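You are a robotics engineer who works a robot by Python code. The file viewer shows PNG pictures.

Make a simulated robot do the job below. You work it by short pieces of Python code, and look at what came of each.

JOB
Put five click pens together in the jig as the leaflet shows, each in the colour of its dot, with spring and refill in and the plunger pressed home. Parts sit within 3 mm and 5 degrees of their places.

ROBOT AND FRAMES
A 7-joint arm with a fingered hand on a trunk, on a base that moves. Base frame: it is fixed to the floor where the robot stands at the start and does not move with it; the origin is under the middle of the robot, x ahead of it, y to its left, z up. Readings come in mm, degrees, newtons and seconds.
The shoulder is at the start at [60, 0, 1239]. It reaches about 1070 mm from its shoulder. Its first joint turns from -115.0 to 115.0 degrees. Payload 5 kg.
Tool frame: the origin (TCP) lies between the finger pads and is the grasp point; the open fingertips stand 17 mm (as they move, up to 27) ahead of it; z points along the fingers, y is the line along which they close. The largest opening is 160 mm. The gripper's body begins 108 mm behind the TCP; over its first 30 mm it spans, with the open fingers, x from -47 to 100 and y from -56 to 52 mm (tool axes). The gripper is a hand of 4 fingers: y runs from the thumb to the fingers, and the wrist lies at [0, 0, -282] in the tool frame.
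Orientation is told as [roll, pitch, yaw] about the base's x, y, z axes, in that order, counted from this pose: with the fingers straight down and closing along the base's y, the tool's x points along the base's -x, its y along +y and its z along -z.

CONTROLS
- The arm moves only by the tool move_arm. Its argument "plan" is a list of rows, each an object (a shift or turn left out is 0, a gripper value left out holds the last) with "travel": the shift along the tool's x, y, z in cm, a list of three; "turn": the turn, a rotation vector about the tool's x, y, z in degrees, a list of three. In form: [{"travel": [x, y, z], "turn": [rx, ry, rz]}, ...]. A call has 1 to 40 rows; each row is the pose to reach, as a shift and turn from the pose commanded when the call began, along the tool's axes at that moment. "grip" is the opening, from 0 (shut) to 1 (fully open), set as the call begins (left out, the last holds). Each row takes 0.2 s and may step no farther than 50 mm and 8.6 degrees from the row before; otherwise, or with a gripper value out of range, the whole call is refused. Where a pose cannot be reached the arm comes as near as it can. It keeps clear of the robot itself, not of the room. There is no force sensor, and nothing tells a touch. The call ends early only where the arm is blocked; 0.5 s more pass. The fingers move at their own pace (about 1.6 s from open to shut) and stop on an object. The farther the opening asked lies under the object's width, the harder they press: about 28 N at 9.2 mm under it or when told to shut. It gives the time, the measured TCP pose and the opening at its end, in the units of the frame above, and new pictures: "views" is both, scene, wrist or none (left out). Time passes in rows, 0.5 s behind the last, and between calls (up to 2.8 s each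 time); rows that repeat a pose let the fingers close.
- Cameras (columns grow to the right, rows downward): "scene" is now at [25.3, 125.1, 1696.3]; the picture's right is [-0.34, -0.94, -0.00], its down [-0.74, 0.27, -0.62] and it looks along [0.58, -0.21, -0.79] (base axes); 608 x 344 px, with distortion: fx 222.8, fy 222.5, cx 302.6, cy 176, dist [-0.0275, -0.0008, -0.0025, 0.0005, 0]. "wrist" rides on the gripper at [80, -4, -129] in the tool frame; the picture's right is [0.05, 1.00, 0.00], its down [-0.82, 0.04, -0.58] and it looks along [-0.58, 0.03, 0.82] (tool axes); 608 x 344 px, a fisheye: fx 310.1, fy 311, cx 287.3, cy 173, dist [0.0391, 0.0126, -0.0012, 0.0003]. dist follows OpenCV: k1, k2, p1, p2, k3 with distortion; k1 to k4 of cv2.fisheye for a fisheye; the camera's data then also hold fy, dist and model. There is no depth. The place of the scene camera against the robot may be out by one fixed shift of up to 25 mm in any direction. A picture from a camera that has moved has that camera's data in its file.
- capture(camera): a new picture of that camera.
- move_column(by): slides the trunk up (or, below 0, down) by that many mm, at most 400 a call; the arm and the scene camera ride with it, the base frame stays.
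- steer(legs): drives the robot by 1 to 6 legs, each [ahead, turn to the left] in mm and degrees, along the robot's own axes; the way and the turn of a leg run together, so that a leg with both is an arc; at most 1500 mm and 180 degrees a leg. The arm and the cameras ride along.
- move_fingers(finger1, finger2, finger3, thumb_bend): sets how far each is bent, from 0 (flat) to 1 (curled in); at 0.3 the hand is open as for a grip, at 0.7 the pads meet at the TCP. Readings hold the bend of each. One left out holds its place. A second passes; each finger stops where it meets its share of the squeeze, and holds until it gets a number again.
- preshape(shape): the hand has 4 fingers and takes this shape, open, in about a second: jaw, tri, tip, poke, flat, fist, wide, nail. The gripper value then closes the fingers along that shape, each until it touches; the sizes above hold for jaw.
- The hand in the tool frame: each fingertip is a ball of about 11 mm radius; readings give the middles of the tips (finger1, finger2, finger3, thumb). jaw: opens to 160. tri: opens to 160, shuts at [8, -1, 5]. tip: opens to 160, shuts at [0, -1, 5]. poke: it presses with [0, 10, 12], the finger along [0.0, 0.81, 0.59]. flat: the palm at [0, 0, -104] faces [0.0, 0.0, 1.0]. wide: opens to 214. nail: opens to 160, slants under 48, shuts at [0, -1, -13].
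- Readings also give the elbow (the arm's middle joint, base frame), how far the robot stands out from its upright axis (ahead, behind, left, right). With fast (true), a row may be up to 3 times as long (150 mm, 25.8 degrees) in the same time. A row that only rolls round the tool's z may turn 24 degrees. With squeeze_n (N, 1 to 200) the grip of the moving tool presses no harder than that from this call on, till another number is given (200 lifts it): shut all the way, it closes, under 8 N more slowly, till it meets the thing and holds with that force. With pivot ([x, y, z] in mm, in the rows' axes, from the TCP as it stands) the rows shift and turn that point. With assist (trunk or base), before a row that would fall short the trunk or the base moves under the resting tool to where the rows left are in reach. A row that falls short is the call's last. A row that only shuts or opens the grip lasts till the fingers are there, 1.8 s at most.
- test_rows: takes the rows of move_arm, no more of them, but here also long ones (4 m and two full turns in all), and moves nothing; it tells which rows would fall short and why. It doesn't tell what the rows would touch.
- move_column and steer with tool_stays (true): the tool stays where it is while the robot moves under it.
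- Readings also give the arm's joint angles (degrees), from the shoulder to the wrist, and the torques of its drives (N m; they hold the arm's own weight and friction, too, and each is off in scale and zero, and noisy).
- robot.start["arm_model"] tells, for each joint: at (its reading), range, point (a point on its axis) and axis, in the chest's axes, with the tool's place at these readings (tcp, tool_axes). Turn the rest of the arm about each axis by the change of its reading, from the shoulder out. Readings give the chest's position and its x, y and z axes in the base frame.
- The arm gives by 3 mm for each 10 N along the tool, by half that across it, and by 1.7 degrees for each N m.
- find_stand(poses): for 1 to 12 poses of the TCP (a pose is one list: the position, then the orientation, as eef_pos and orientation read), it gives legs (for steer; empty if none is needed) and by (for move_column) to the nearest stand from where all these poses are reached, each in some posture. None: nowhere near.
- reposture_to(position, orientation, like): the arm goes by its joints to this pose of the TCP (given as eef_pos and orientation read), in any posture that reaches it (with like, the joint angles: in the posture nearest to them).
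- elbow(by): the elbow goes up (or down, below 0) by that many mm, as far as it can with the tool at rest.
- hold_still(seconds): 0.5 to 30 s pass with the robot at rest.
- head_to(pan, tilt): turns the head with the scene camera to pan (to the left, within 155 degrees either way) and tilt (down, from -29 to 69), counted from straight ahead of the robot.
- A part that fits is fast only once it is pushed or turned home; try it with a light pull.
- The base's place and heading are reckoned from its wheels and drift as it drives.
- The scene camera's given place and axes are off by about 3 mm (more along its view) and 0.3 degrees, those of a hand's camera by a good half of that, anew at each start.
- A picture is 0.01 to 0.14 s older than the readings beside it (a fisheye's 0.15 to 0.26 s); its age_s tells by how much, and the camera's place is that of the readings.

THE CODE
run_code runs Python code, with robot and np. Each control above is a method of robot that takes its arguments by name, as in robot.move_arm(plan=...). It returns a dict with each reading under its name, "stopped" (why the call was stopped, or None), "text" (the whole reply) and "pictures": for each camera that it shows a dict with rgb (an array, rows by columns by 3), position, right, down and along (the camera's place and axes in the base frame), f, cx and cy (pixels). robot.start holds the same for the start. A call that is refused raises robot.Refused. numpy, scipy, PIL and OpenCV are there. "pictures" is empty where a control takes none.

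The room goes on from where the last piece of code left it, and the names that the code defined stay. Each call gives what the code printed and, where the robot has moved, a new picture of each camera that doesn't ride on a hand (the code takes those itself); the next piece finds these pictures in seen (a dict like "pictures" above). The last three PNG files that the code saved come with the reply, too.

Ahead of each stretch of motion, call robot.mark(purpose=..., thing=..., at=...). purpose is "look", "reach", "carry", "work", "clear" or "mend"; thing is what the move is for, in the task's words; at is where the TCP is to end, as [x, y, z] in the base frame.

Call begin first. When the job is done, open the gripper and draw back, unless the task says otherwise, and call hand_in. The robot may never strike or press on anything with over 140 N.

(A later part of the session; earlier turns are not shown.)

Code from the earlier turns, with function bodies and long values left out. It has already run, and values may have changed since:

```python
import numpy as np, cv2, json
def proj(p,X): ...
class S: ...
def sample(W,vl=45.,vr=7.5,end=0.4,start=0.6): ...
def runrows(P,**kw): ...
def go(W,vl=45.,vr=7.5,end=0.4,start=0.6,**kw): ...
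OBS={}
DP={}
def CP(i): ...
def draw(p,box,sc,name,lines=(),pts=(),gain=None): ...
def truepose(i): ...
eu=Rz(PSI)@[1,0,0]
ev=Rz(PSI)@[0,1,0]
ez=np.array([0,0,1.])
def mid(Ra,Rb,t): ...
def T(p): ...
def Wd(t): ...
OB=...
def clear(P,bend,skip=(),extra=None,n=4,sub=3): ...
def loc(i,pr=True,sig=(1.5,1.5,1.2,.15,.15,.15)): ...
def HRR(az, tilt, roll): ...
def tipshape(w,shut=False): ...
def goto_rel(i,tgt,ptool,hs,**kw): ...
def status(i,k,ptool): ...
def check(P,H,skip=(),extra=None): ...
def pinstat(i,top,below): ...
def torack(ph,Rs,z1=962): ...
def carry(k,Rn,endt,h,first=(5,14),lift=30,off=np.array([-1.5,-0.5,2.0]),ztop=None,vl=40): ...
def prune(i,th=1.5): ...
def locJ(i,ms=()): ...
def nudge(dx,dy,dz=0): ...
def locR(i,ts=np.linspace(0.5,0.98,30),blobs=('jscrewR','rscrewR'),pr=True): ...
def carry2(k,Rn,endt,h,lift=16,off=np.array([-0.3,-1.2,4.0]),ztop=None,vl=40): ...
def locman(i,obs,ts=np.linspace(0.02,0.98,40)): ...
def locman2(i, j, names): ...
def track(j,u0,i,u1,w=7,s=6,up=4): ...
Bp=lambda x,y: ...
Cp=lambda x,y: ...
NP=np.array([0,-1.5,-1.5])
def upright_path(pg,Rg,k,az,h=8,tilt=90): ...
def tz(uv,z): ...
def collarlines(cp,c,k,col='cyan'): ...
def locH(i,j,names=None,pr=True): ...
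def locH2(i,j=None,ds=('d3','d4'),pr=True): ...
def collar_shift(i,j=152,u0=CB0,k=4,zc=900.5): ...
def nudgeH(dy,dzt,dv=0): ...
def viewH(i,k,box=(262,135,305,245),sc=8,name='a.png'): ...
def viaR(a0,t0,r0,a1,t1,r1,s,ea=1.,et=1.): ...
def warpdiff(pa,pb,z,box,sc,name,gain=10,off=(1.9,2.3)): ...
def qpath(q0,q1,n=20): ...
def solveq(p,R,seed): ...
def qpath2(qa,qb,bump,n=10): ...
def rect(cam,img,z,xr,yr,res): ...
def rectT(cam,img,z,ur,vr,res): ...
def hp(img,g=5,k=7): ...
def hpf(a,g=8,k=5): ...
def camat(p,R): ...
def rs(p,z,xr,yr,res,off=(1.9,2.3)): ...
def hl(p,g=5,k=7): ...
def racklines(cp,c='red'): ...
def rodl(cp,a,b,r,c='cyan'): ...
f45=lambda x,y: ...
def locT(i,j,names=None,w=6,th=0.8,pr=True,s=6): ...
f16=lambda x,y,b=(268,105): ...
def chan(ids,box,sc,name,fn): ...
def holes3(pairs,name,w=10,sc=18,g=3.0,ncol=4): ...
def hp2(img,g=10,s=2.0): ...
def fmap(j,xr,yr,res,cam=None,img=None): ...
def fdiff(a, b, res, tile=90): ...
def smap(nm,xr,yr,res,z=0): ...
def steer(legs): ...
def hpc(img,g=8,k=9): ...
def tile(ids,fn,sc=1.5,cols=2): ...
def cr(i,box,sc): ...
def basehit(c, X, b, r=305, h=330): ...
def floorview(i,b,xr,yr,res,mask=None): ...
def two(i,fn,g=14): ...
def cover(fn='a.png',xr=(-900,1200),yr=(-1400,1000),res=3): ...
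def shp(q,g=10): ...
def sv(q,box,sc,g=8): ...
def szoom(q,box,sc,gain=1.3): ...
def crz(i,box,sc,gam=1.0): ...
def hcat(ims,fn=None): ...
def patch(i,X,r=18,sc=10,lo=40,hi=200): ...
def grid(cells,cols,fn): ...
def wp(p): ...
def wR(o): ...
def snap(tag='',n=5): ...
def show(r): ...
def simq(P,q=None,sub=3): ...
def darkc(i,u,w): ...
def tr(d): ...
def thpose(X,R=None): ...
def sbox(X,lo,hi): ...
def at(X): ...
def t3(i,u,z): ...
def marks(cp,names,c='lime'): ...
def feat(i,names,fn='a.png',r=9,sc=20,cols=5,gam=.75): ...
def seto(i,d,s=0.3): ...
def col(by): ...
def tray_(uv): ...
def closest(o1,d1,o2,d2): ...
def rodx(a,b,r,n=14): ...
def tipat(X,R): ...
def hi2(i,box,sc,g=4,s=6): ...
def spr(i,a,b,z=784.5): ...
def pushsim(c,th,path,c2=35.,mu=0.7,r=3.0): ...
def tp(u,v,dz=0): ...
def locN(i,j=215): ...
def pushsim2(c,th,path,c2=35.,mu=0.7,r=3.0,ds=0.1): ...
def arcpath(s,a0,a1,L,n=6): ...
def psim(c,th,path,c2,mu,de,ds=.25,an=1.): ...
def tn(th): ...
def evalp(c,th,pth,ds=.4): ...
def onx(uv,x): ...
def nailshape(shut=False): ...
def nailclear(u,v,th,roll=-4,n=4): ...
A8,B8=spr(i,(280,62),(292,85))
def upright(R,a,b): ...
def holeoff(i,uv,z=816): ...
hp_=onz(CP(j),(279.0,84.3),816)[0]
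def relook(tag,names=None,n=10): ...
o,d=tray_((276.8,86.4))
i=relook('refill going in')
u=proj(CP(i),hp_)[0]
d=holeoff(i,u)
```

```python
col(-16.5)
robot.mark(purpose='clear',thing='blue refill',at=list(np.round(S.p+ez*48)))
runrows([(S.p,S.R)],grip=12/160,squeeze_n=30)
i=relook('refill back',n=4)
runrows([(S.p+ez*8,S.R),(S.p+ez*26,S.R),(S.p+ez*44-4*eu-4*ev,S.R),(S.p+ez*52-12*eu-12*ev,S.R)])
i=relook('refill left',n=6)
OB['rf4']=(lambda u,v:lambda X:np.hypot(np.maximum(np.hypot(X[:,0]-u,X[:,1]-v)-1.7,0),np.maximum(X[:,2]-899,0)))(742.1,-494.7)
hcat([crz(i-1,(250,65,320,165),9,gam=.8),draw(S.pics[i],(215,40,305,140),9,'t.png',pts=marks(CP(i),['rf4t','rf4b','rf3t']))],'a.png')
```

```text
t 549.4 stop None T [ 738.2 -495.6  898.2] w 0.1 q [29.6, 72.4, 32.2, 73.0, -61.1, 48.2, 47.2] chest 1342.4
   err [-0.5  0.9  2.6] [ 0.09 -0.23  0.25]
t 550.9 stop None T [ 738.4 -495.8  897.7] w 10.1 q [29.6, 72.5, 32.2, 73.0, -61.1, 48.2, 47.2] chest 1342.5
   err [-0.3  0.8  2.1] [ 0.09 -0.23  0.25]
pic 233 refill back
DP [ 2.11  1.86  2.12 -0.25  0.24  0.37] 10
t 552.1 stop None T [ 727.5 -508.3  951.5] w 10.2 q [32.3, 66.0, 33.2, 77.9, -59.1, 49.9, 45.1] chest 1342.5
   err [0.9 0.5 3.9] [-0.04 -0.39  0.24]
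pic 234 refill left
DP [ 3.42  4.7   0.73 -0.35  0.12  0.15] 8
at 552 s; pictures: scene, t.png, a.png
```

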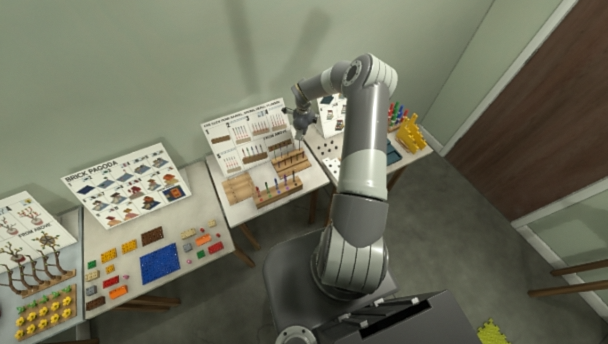

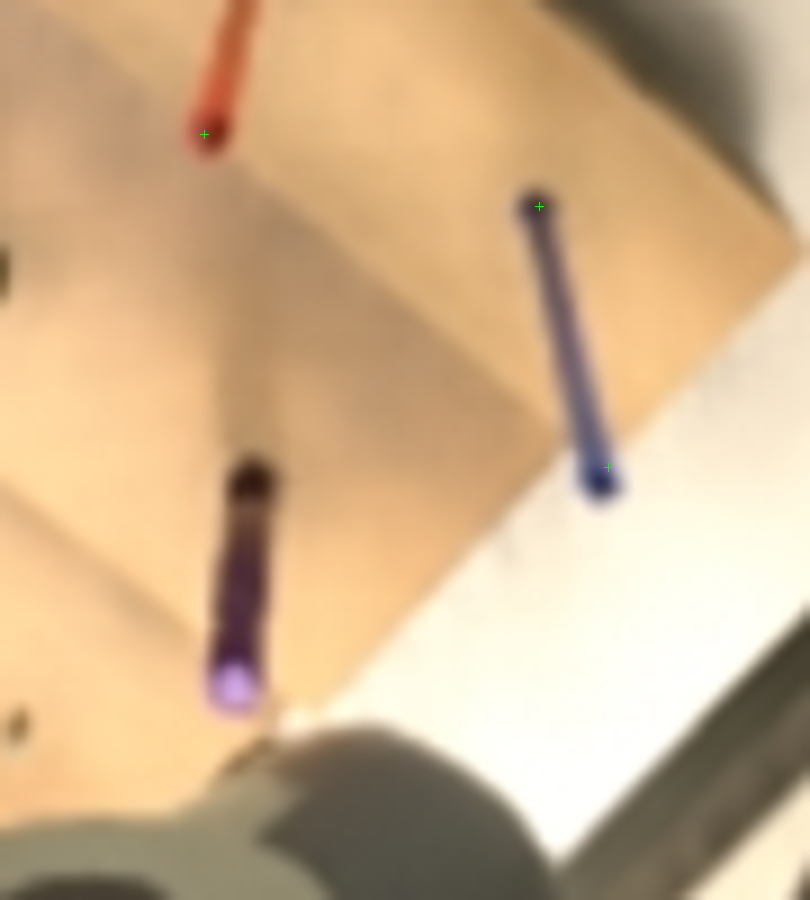

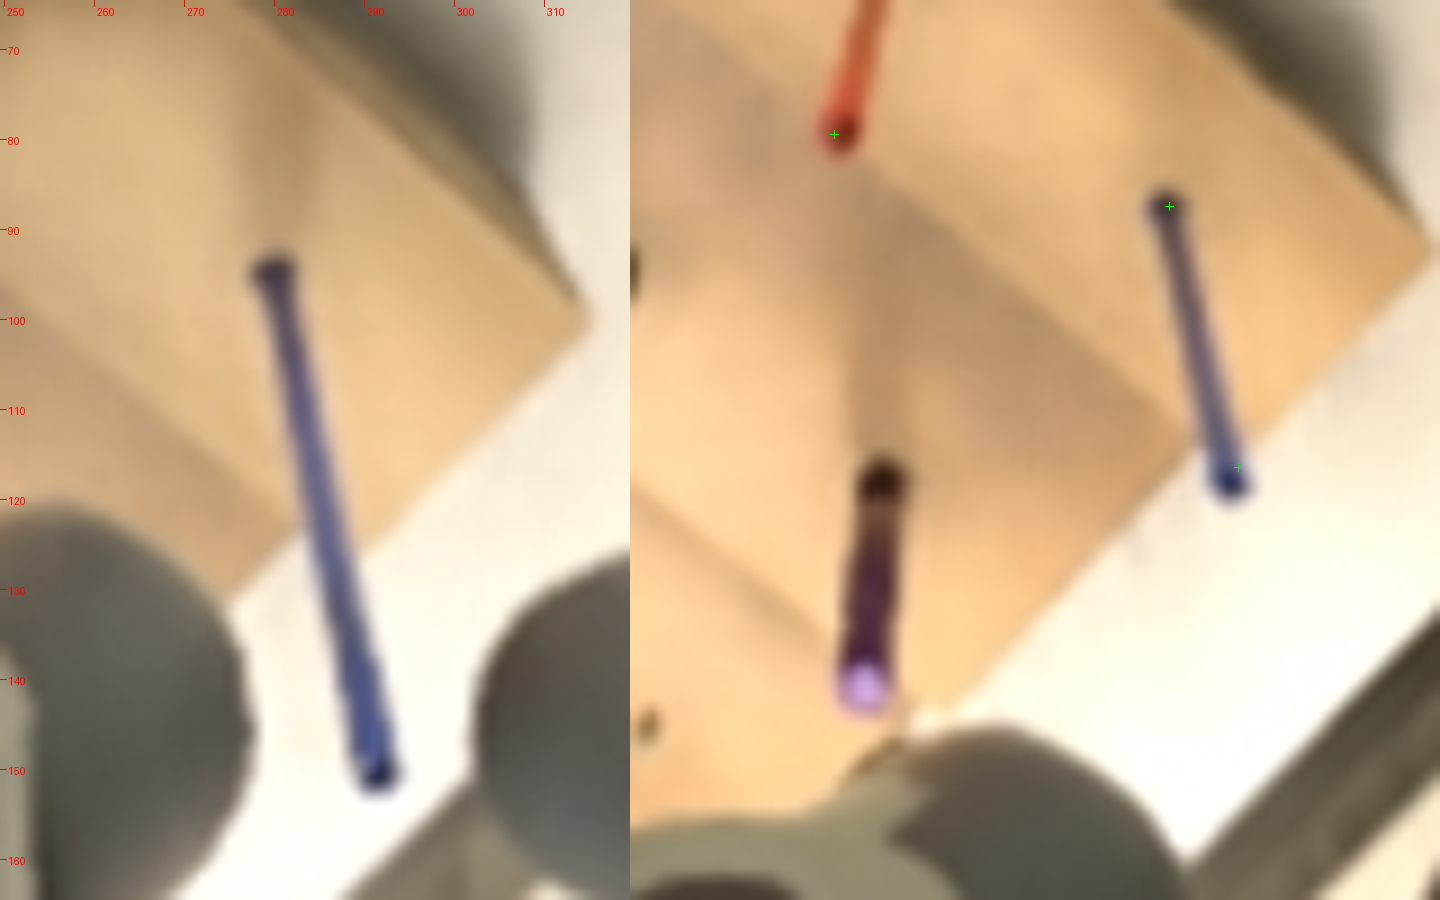

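```python
for k in (147,148,149,150,160,161,162,163,164):
    p=S.pics[k];print(k,'cmd',round(p['cmd'][0][2],1),'read',round(p['eef'][2],1),'true',round(truepose(k)[0][2],1),'down in tool',(truepose(k)[1].T@(-ez)).round(3))
Rn=HRR(93.3,0,-4.5);offc=np.array([1.8,2.3,2.5])
PV=Wd([546,-694.7,782.3])
ph=PV-Rn@NP*[1,1,0]+ez*105-offc
W=[(Wd([660,-590,945]),mid(S.R,Rn,.45)),(ph+ez*15+(S.p-ph)*[.08,.08,0],Rn),(ph,Rn)]
P=sample(W,vl=30,vr=5,end=.3)
check(P,tipshape(160));clear(P,nailshape())
q=simq(P)[-1];print(q.round())
```

```text
147 cmd 791.0 read 794.0 true 794.6 down in tool [-0.02 -0.08  1.  ]
148 cmd 778.4 read 779.6 true 781.0 down in tool [-0.01 -0.08  1.  ]
149 cmd 776.4 read 779.5 true 778.8 down in tool [-0.01 -0.08  1.  ]
150 cmd 806.4 read 807.4 true 807.3 down in tool [-0.01 -0.08  1.  ]
160 cmd 818.2 read 821.8 true 823.1 down in tool [-0.16 -0.11  0.98]
161 cmd 778.3 read 783.1 true 781.9 down in tool [-0.16 -0.11  0.98]
162 cmd 773.9 read 781.1 true 781.7 down in tool [-0.16 -0.11  0.98]
163 cmd 773.9 read 780.9 true 782.5 down in tool [-0.16 -0.12  0.98]
164 cmd 818.9 read 824.2 true 825.6 down in tool [-0.16 -0.11  0.98]
q range [ 35.  65.  34.  79. -66.  44. -13.] [ 61.  70.  37.  87. -60.  49.  41.] max step [3.2 1.1 0.7 1.6 0.9 0.8 6.4]
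12 rows; nearest: [(48.8, 'sign', 'f3tip', 11), (55.4, 'leaflet', 'f1tip', 0), (68.1, 'plate2', 'thtip', 11), (71.0, 'plate3', 'thtip', 11)]
every row is in reach
12 rows; nearest: [(48.8, 'sign', 'f3tip', 11), (55.4, 'leaflet', 'f1tip', 0), (58.4, 'rf4', 'thtip', 0), (68.6, 'rf3', 'thtip', 0)]
[ 61.  70.  36.  86. -66.  44. -13.]
at 552 s; pictures: scene
```

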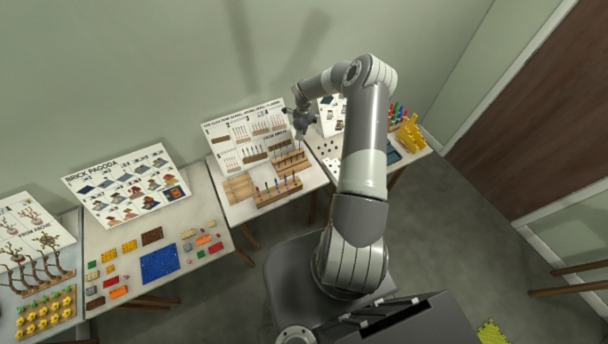

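```python
robot.mark(purpose='mend',thing='lost spring',at=list(np.round(PV)))
S.last=robot.preshape(shape='nail')
runrows(P,grip=16/160,squeeze_n=30)
col(-72)
S.last=robot.hold_still(seconds=0.5)
snap('nails over spring',10);i=S.i;DP[i]=np.array([1.5,2.8,0.5,0,-0.03,-0.1]);print(S.last['fingertips'])
_=draw(S.pics[i],(0,0,608,344),3,'a.png',pts=marks(CP(i),['p2b','p2c','p2f','p2sB','screwN','p3b','p3c','p3f','p3sB'])+[(proj(CP(i),Wd(np.array([A8,B8]))),'red')])
```

```text
t 555.9 stop None T [ 548.7 -696.   888. ] w 19.5 q [60.7, 70.7, 36.4, 85.6, -66.7, 44.6, -13.3] chest 1342.2
   err [3.1 1.4 3.2] [ 0.01 -0.2   0.22]
t 557.4 stop None T [ 547.  -697.2  815.6] w 16.3 q [60.6, 70.8, 36.4, 85.7, -66.8, 44.5, -13.0] chest 1273.1
   err [ 1.6 -0.1 -0.1] [ 0.01 -0.2   0.22]
pic 235 nails over spring
[[29.9, 125.1, -14.8], [0.0, 18.7, -12.2], [-30.3, 125.8, -15.4], [0.6, -20.5, -14.7]]
at 558 s; pictures: scene, a.png
```

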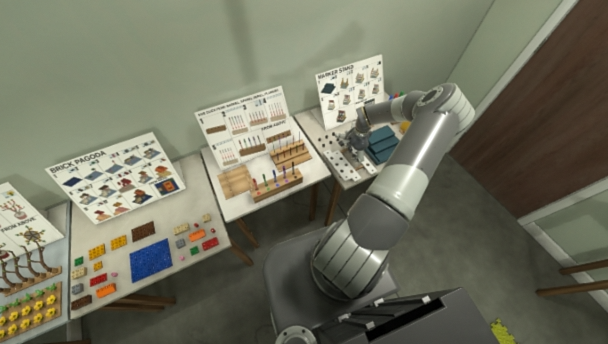

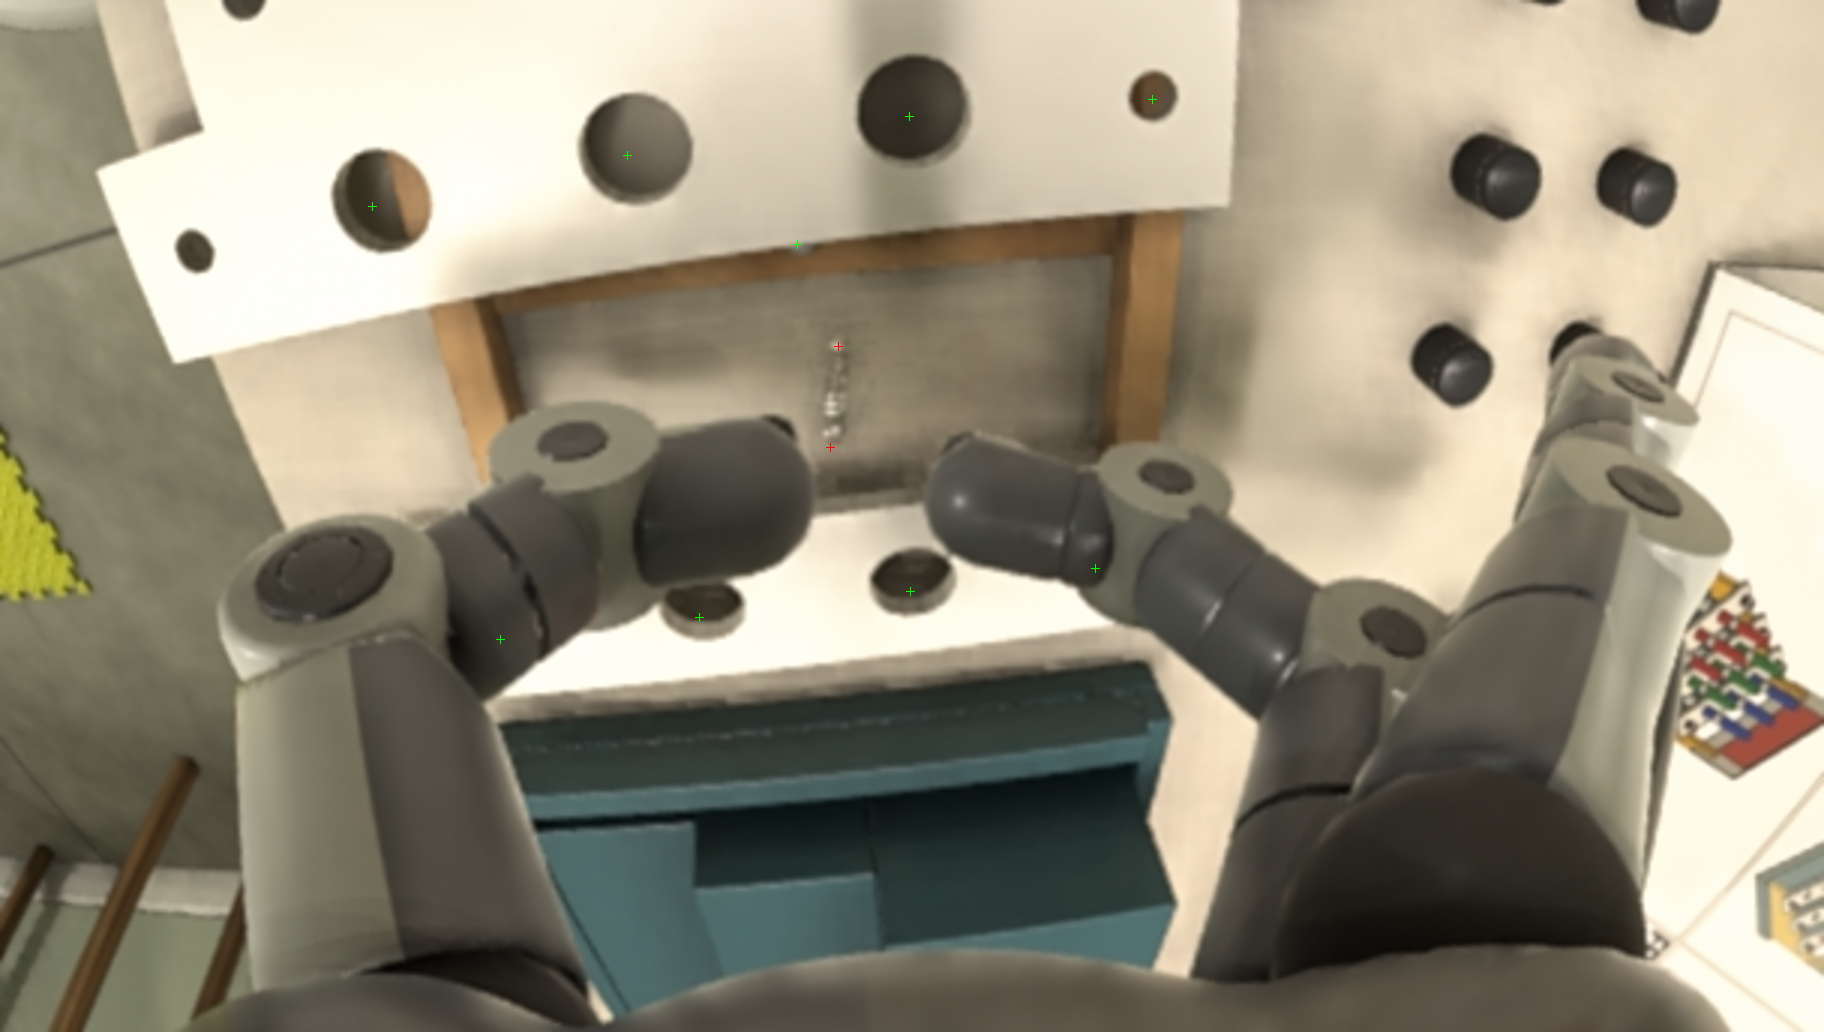

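```python
def p3(x,y): return ((x+.5)/3-.5,(y+.5)/3-.5)
for n,u in dict(p2f=(382,200),p2c=(636,148),p2b=(914,110),p2sB=(1153,96),p3b=(913,581),p3c=(704,608)).items(): OBS[(i,n)]=(*p3(*u),0.5)
loc(i,sig=(4,4,2,.2,.2,.25))
pt,Rt=truepose(i);print('TCP',T(pt).round(1),'down',(Rt.T@(-ez)).round(3))
print('knob02 top',tr({205:p3(823,166),235:p3(1459,369)}),'knob01 top',tr({205:p3(675,183),235:p3(1507,182),215:p3(1137,95)}))
print('railF top back edge',t3(i,(490,340),795),t3(i,(505,400),795),'foot',t3(i,(510,370),782.3),'railB top front',t3(i,(1127,300),795),t3(i,(1118,420),795),'foot',t3(i,(1108,330),782.3))
print('spine edge',t3(i,(600,301),785),t3(i,(1000,260),785))
hcat([crz(i,(255,100,300,160),16),hi2(i,(255,100,300,160),16,g=3)],'a.png')
```

```text
loc 235 [ 0.64  2.3   3.09 -0.04 -0.08 -0.01] sd [0.15 0.16 0.33] res {'p2f': [0.1, -0.4], 'p2c': [-0.2, 0.1], 'p2b': [-0.0, 0.3], 'p2sB': [0.0, -0.3], 'p3b': [0.2, 0.4], 'p3c': [0.0, -0.1]}
TCP [ 549.5 -694.3  818. ] down [ 0.   -0.08  1.  ]
knob02 top (array([ 684.4, -701.3,  791.3]), [0.72, 0.72]) knob01 top (array([ 672.6, -667.5,  820.3]), [6.76, 19.04, 24.51])
railF top back edge [ 482.7 -674.8  795. ] [ 482.4 -687.3  795. ] foot [ 480.2 -687.   782.3] railB top front [ 599.9 -679.5  795. ] [ 600.1 -705.2  795. ] foot [ 601.  -691.4  782.3]
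spine edge [ 502.2 -674.1  785. ] [ 577.8 -673.9  785. ]
at 558 s; pictures: a.png
```

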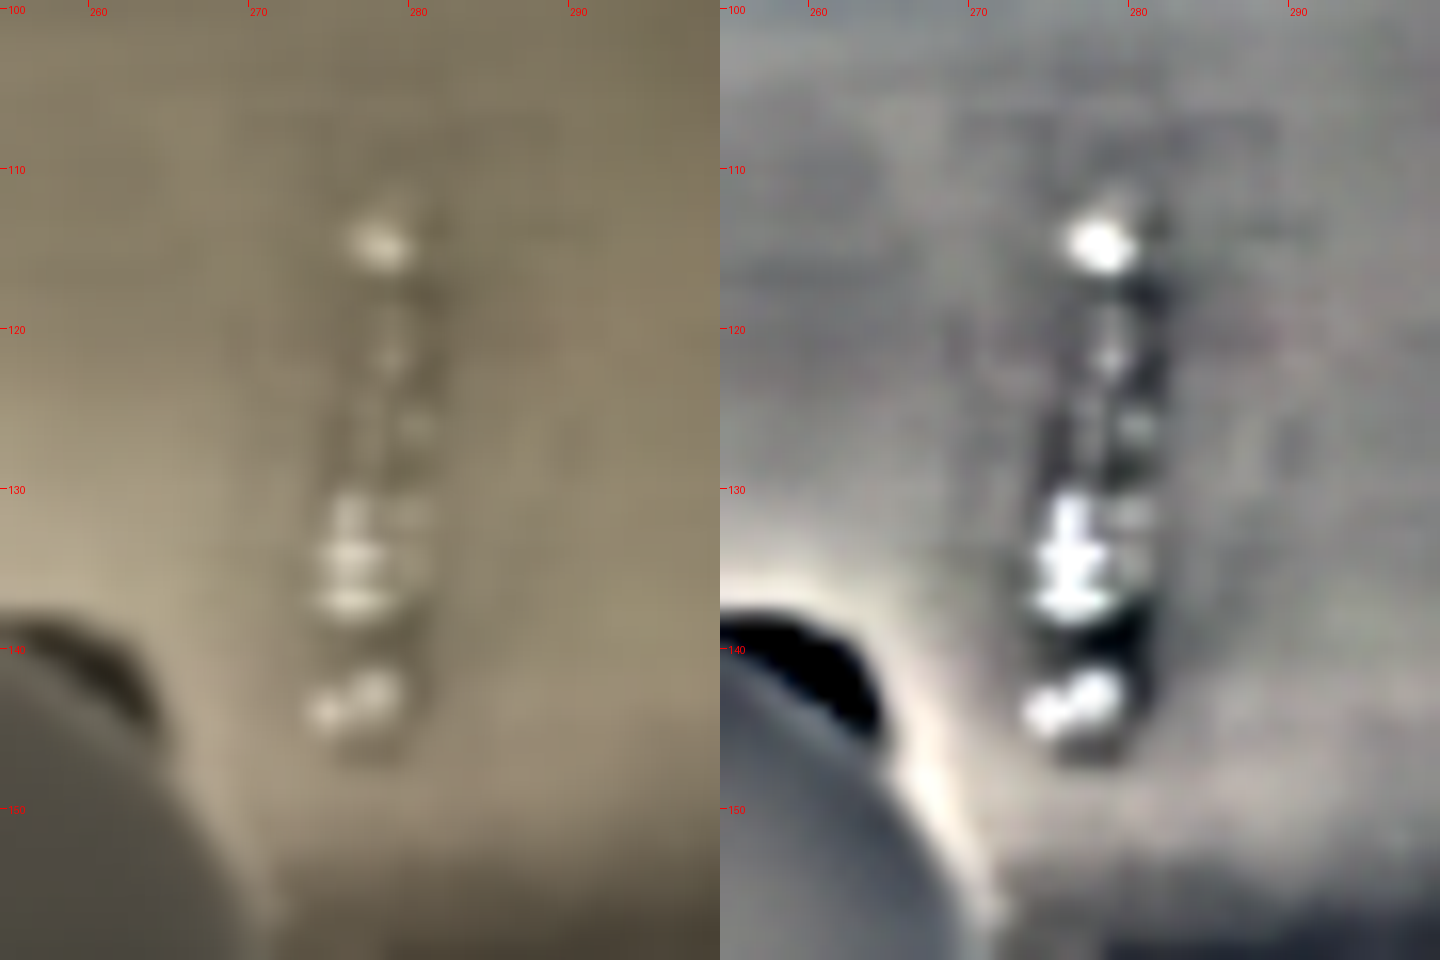

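```python
import inspect
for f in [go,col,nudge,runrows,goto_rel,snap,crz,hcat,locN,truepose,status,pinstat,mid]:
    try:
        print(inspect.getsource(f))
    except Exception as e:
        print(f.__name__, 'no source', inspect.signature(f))
print(S.i, T(S.p), DP if 'DP' in globals() else None)
```

```text
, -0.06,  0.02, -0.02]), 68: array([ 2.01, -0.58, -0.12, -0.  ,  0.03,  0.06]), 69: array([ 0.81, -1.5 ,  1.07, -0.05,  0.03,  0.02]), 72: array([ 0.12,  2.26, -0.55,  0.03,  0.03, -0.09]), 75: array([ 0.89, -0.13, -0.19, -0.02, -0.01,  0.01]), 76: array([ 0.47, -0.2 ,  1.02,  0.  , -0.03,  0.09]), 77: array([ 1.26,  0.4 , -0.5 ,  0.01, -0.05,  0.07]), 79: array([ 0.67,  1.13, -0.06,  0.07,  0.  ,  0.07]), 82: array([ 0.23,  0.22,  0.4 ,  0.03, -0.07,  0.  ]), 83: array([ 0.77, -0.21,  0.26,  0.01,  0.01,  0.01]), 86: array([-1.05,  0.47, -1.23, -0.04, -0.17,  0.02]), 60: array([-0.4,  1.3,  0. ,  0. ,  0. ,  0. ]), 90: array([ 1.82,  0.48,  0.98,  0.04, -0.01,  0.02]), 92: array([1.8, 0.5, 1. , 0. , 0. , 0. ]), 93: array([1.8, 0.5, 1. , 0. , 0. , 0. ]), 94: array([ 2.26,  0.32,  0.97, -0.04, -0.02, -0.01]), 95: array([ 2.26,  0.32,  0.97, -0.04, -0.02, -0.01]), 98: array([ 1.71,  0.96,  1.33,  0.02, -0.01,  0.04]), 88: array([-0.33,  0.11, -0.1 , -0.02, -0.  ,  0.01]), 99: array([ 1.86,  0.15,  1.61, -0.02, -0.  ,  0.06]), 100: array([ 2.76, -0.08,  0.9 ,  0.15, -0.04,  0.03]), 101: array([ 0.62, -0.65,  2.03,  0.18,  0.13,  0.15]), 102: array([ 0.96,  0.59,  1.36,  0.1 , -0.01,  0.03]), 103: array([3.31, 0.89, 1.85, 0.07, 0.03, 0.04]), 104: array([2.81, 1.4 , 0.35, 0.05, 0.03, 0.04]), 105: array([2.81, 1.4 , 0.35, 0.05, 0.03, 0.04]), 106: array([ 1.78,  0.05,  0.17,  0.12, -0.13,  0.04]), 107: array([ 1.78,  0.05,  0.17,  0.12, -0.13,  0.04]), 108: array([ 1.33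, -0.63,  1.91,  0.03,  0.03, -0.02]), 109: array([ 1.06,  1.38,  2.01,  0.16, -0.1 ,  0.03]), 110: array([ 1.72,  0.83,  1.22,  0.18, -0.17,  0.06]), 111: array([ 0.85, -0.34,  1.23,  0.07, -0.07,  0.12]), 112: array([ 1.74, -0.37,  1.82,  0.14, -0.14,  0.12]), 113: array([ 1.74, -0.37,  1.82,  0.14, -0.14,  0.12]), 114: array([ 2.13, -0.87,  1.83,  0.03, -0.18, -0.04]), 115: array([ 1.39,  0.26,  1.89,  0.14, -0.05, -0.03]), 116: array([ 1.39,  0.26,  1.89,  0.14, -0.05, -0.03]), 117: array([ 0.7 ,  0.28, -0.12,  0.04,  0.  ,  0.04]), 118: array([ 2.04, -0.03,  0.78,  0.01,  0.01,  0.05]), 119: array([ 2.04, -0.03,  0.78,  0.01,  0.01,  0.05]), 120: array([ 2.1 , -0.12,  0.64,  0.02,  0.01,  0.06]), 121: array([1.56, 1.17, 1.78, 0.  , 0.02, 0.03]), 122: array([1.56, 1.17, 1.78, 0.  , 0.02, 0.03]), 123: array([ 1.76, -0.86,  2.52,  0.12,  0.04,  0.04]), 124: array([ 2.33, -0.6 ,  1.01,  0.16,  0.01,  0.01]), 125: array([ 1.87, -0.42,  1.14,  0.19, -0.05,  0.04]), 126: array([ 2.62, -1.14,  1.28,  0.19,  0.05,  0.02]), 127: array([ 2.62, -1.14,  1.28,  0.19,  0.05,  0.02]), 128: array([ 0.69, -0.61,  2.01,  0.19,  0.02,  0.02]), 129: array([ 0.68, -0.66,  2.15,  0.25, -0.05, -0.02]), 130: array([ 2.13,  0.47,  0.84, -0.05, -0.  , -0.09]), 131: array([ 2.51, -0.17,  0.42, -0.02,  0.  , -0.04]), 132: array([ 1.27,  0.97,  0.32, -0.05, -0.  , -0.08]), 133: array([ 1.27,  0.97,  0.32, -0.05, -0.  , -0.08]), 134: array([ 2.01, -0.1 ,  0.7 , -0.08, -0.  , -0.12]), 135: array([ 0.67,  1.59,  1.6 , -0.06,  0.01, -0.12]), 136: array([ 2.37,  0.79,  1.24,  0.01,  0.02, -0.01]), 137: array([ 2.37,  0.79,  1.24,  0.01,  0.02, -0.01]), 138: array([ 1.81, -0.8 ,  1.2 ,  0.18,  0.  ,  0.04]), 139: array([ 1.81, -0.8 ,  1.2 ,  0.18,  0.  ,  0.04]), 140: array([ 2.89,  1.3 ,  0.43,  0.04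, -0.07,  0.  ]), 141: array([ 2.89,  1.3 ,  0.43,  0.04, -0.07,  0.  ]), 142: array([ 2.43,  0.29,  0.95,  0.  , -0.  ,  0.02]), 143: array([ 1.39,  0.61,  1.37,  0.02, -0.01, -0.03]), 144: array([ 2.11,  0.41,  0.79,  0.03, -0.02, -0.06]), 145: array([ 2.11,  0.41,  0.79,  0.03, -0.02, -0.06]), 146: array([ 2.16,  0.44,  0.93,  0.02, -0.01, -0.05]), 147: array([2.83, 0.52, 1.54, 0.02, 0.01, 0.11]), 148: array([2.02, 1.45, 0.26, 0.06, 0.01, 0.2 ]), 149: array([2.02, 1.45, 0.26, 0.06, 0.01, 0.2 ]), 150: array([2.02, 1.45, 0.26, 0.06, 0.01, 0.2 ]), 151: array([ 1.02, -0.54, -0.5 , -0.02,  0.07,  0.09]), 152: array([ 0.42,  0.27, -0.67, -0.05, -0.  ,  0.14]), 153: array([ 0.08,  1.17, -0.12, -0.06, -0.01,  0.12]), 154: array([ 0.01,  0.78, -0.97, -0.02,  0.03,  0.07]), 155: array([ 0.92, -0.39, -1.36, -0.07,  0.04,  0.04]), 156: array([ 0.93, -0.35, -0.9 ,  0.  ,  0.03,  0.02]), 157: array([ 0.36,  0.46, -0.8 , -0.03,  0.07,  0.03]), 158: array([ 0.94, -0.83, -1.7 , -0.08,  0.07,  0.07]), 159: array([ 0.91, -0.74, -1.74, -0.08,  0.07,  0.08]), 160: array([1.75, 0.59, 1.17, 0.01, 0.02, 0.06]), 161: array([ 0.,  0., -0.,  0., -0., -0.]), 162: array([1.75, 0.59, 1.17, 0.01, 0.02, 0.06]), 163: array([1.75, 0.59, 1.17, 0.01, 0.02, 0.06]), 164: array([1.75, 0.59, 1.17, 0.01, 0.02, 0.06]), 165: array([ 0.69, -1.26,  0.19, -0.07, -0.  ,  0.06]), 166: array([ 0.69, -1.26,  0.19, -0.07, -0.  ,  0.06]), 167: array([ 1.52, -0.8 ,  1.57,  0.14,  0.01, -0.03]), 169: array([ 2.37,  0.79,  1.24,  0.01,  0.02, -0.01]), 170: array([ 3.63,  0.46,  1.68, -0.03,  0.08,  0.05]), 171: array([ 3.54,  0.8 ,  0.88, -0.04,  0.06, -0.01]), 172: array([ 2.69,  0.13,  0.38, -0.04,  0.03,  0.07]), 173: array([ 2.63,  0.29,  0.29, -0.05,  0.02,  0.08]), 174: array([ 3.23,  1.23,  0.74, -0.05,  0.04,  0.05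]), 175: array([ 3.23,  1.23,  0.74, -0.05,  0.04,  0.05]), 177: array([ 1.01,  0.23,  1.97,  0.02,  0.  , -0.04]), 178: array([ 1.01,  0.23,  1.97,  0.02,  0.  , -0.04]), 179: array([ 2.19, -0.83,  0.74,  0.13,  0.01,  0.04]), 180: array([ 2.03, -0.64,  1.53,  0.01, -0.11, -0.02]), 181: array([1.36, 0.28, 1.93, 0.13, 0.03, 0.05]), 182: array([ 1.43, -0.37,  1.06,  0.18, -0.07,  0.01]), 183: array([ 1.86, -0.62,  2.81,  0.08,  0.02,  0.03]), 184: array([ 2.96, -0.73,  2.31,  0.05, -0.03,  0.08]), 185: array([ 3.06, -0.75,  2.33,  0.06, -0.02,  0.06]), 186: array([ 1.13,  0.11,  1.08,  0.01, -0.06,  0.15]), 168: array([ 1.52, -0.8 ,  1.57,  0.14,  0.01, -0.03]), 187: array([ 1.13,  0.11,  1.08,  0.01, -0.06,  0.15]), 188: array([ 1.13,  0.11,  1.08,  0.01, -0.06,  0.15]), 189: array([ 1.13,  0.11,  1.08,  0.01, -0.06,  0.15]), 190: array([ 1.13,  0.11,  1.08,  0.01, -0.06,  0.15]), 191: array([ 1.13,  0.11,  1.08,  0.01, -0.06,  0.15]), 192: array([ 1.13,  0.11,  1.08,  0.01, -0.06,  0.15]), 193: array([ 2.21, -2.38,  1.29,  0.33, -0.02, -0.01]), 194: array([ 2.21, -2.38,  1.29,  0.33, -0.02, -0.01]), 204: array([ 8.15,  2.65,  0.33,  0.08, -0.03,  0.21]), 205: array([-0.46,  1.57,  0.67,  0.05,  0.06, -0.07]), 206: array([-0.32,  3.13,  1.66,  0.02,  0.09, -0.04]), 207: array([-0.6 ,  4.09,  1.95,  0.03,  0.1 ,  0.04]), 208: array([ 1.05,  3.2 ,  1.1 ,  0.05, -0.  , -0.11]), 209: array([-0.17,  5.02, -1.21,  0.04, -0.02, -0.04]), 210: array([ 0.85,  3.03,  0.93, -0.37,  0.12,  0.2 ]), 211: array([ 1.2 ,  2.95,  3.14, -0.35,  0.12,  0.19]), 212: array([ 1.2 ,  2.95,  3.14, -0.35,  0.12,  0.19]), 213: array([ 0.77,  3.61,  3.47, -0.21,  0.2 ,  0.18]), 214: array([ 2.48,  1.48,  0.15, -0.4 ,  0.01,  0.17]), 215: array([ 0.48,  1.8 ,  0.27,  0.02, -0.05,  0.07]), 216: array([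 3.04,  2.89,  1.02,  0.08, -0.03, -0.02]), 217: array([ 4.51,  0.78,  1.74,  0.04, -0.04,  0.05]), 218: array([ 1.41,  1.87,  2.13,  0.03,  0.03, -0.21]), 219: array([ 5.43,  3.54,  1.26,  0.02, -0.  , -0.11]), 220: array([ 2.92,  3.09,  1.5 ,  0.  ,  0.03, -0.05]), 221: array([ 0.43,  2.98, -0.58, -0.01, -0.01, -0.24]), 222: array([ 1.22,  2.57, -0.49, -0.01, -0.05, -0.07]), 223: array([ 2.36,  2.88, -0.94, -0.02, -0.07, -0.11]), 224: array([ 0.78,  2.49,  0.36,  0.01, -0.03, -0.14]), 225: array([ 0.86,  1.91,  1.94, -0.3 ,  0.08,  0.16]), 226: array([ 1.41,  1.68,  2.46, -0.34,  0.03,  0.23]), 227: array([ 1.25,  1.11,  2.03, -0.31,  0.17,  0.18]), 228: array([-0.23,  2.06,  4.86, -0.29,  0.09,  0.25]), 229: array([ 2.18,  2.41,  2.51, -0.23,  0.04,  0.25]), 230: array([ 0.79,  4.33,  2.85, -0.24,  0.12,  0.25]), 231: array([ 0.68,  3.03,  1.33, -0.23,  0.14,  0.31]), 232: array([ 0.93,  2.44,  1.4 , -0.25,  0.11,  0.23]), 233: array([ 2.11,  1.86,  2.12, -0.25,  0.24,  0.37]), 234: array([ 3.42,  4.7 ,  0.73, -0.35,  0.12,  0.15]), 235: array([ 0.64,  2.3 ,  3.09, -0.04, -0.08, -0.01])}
at 558 s; pictures: none, as the robot has not moved
```

```python
print(S.i, T(S.p))
```

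```text
235 [ 545.42 -696.84  815.7 ]
at 558 s; pictures: none, as the robot has not moved
```

```python
i=235
pt,Rt=truepose(i);print(T(pt),T(pt+Rt@NP))
a=crz(i,(230,80,340,200),8,0.8);b=crz(i,(0,0,608,344),2,0.9)
a.save('a.png');b.save('b.png')
print(spr(i,(279,112),(277,146)))
print(nailclear(546,-694.7,-7,-4.5,6))
print(S.last['text'])
```

```text
[ 549.52 -694.27  817.98] [ 547.91 -694.08  819.36]
L [ 546.3 -687.2  784.5] R [ 543.2 -709.8  784.5] c [ 544.7 -698.5  784.5] len 22.8 angle from v -7.7
(array([ 546.25, -687.18,  784.5 ]), array([ 543.21, -709.77,  784.5 ]))
[(2.1, 'railF', 'thmid'), (5.2, 'railB', 'f2mid'), (5.2, 'spine', 'thmid'), (6.2, 'knob02', 'f1tip'), (6.4, 'knob01', 'f1tip'), (7.6, 'plate3', 'f2mid')]
time: 557.9
eef_pos: [654.6, -593.8, 815.2]
orientation: [4.7, 0.0, -86.7]
gripper_width: 16.3
shape: nail
bend: [0.02, 0.71, 0.01, 0.57]
fingertips: [[29.9, 125.1, -14.8], [0.0, 18.7, -12.2], [-30.3, 125.8, -15.4], [0.6, -20.5, -14.7]]
joint angles: [60.6, 70.8, 36.4, 85.6, -66.9, 44.5, -13.0]
joint torques: [1.06, -27.86, 7.54, -7.06, -0.09, -0.38, 0.1]
elbow: [347.3, -573.1, 1370.5]
trunk travel left (down, up): [-880.0, 110.0]
robot x, y, heading: [67.9, -268.3, 2.5]
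stands out: [710.0, 302.0, 345.0, 420.0]
chest position: [70.0, -265.6, 1273.1]
chest axes: [[0.9993, 0.0386, -0.0001], [-0.0386, 0.9993, 0.0002], [0.0001, -0.0002, 1.0]]
head pan, tilt: [-19.9, 58.0]
at 558 s; pictures: a.png, b.png
```

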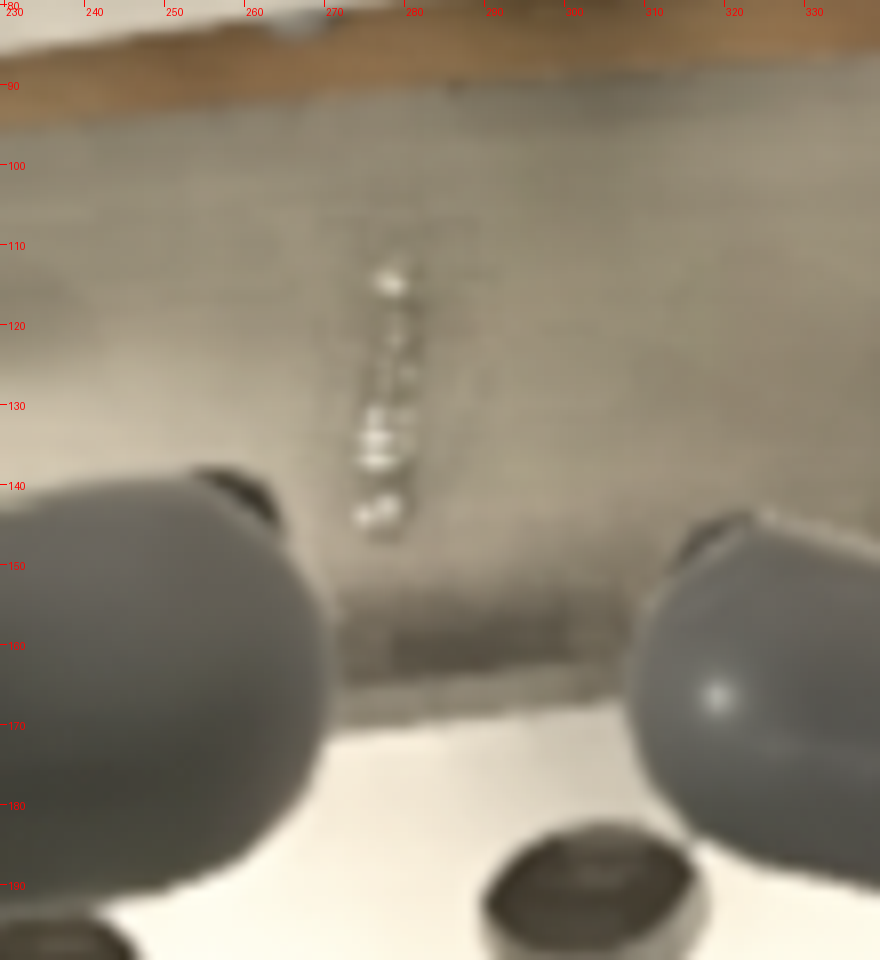

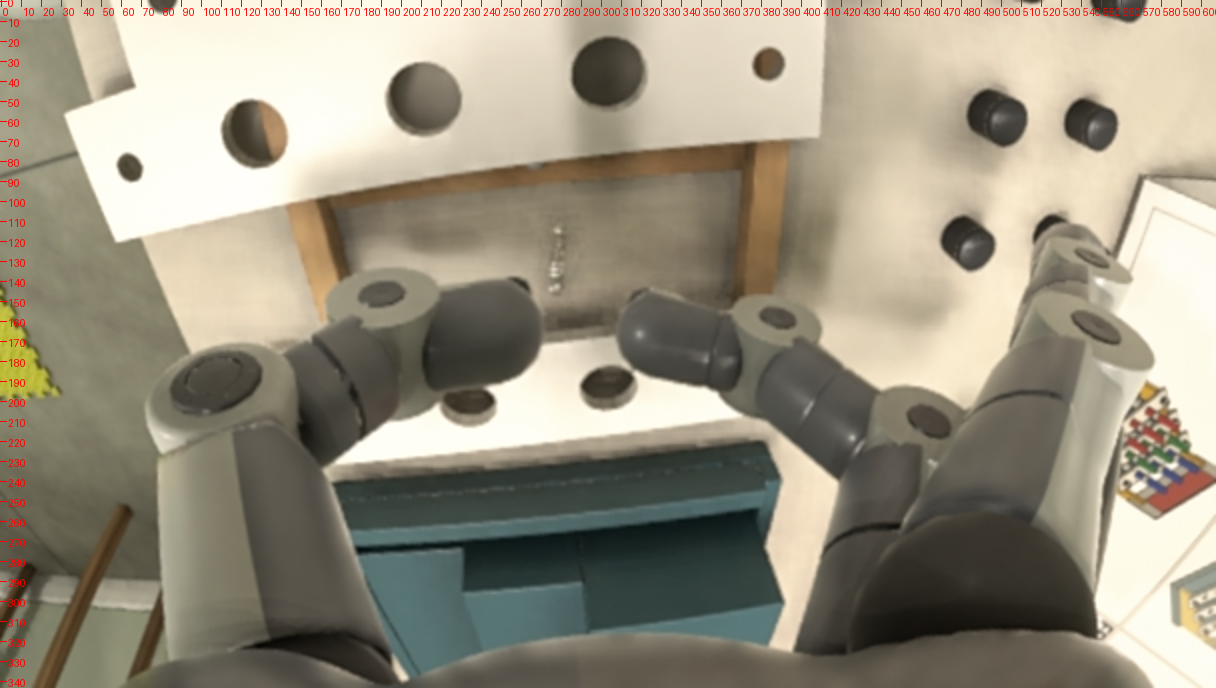

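```python
pe=S.p-2.0*eu-0.4*ev-26*ez
robot.mark(purpose='mend',thing='lost spring',at=[float(x) for x in pe-10.7*ez])
P=[(S.p+(pe-S.p)*[1,1,0]*0.8+(pe-S.p)*[0,0,.35],S.R),(S.p+(pe-S.p)*[1,1,0]+(pe-S.p)*[0,0,.75],S.R),(pe,S.R)]
runrows(P);S.last=robot.hold_still(seconds=0.5)
snap('above spring',10);i=S.i
locT(i,235,w=7,s=7)
pt,Rt=truepose(i);print(T(pt),T(pt+Rt@NP),S.last['joint torques'])
a=crz(i,(230,80,340,200),8,0.8);b=crz(i,(0,0,608,344),2,0.9)
a.save('a.png');b.save('b.png')
```

```text
t 558.9 stop None T [ 546.3 -696.6  789.3] w 16.4 q [59.8, 73.5, 34.9, 83.9, -67.2, 42.7, -12.4] chest 1273.1
   err [ 2.7  1.2 -0.4] [ 0.01 -0.2   0.22]
pic 236 above spring
loc 236 [ 1.93  2.71  2.03  0.02 -0.02  0.13] sd [0.17 0.17 0.38] res {'p2f': [0.3, 0.0], 'p2c': [-0.5, 0.3], 'p2sB': [0.4, -0.4]}
[ 547.22 -694.67  792.76] [ 545.61 -694.49  794.14] [0.73, -28.3, 7.74, -5.58, 0.0, -0.42, 0.14]
at 559 s; pictures: scene, a.png, b.png
```

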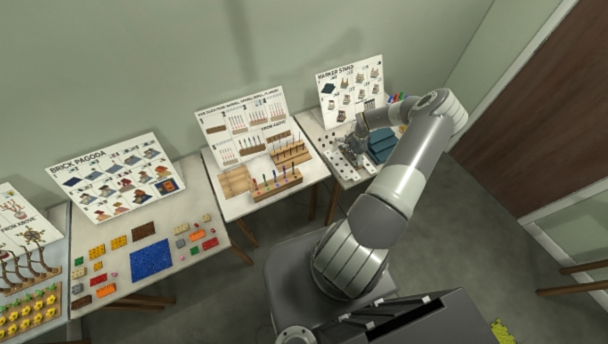

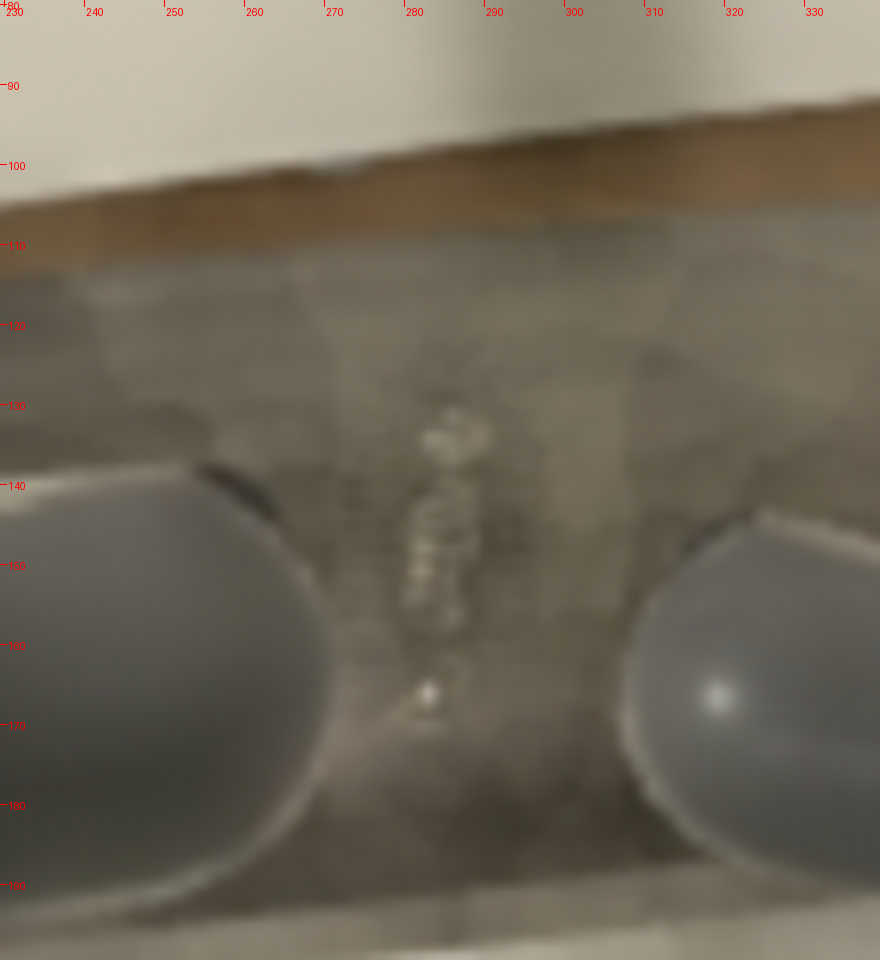

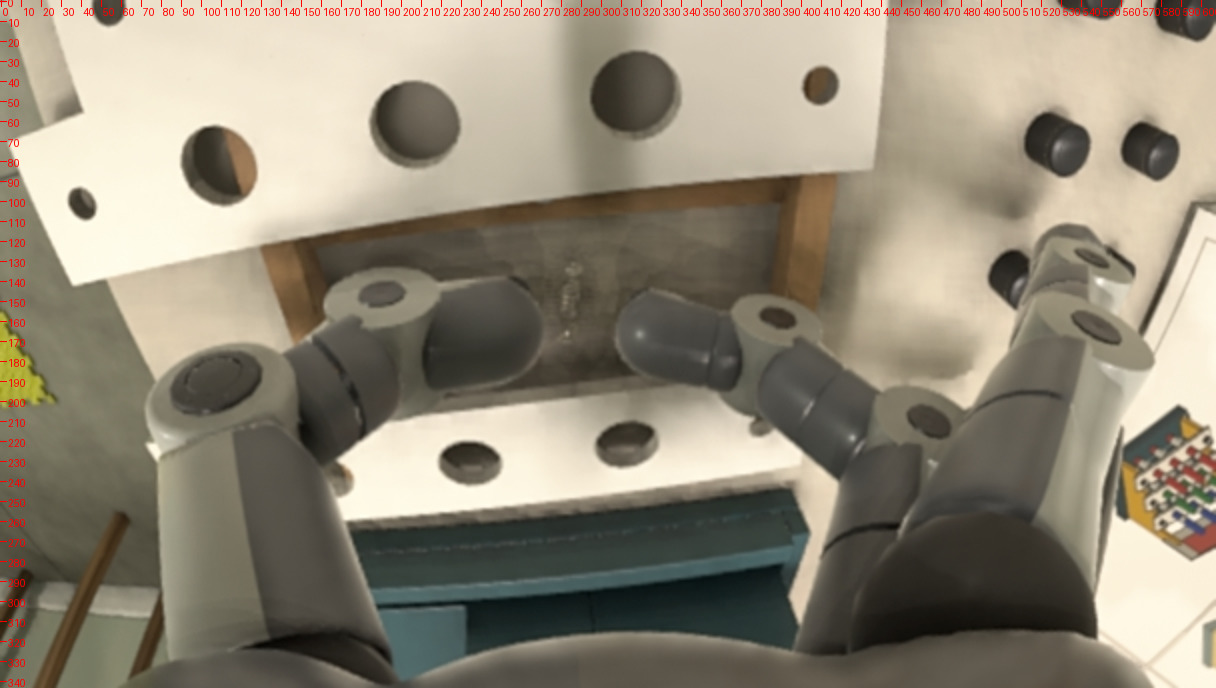

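```python
A,B=spr(236,(286,130.5),(283,170.5))
col(-11.5);S.last=robot.hold_still(seconds=0.5)
snap('nails down',10);i=S.i
locT(i,236,w=7,s=7)
pt,Rt=truepose(i);print(T(pt),T(pt+Rt@NP),S.last['joint torques'],S.last['fingertips'])
a=crz(i,(230,100,340,220),8,0.6);b=crz(i,(0,0,608,344),2,0.9)
a.save('a.png');b.save('b.png')
```

```text
L [ 546.1 -686.7  784.5] R [ 542.8 -711.1  784.5] c [ 544.5 -698.9  784.5] len 24.6 angle from v -7.7
t 560.1 stop None T [ 544.4 -697.5  779.5] w 17.0 q [59.9, 73.5, 35.1, 84.0, -67.5, 42.9, -12.3] chest 1261.8
   err [ 1.  -0.1  1.3] [ 0.01 -0.2   0.22]
pic 237 nails down
loc 237 [1.27 3.22 2.17 0.   0.06 0.29] sd [0.19 0.19 0.33] res {'p2f': [0.0, 0.5], 'p2sB': [0.2, -0.6]}
[ 546.74 -694.73  783.11] [ 545.14 -694.55  784.49] [-0.14, -26.36, 6.68, -6.2, -0.14, -0.61, 0.18] [[29.9, 125.1, -14.8], [0.0, 18.7, -12.2], [-30.3, 125.8, -15.4], [0.6, -20.5, -14.7]]
at 561 s; pictures: scene, a.png, b.png
```

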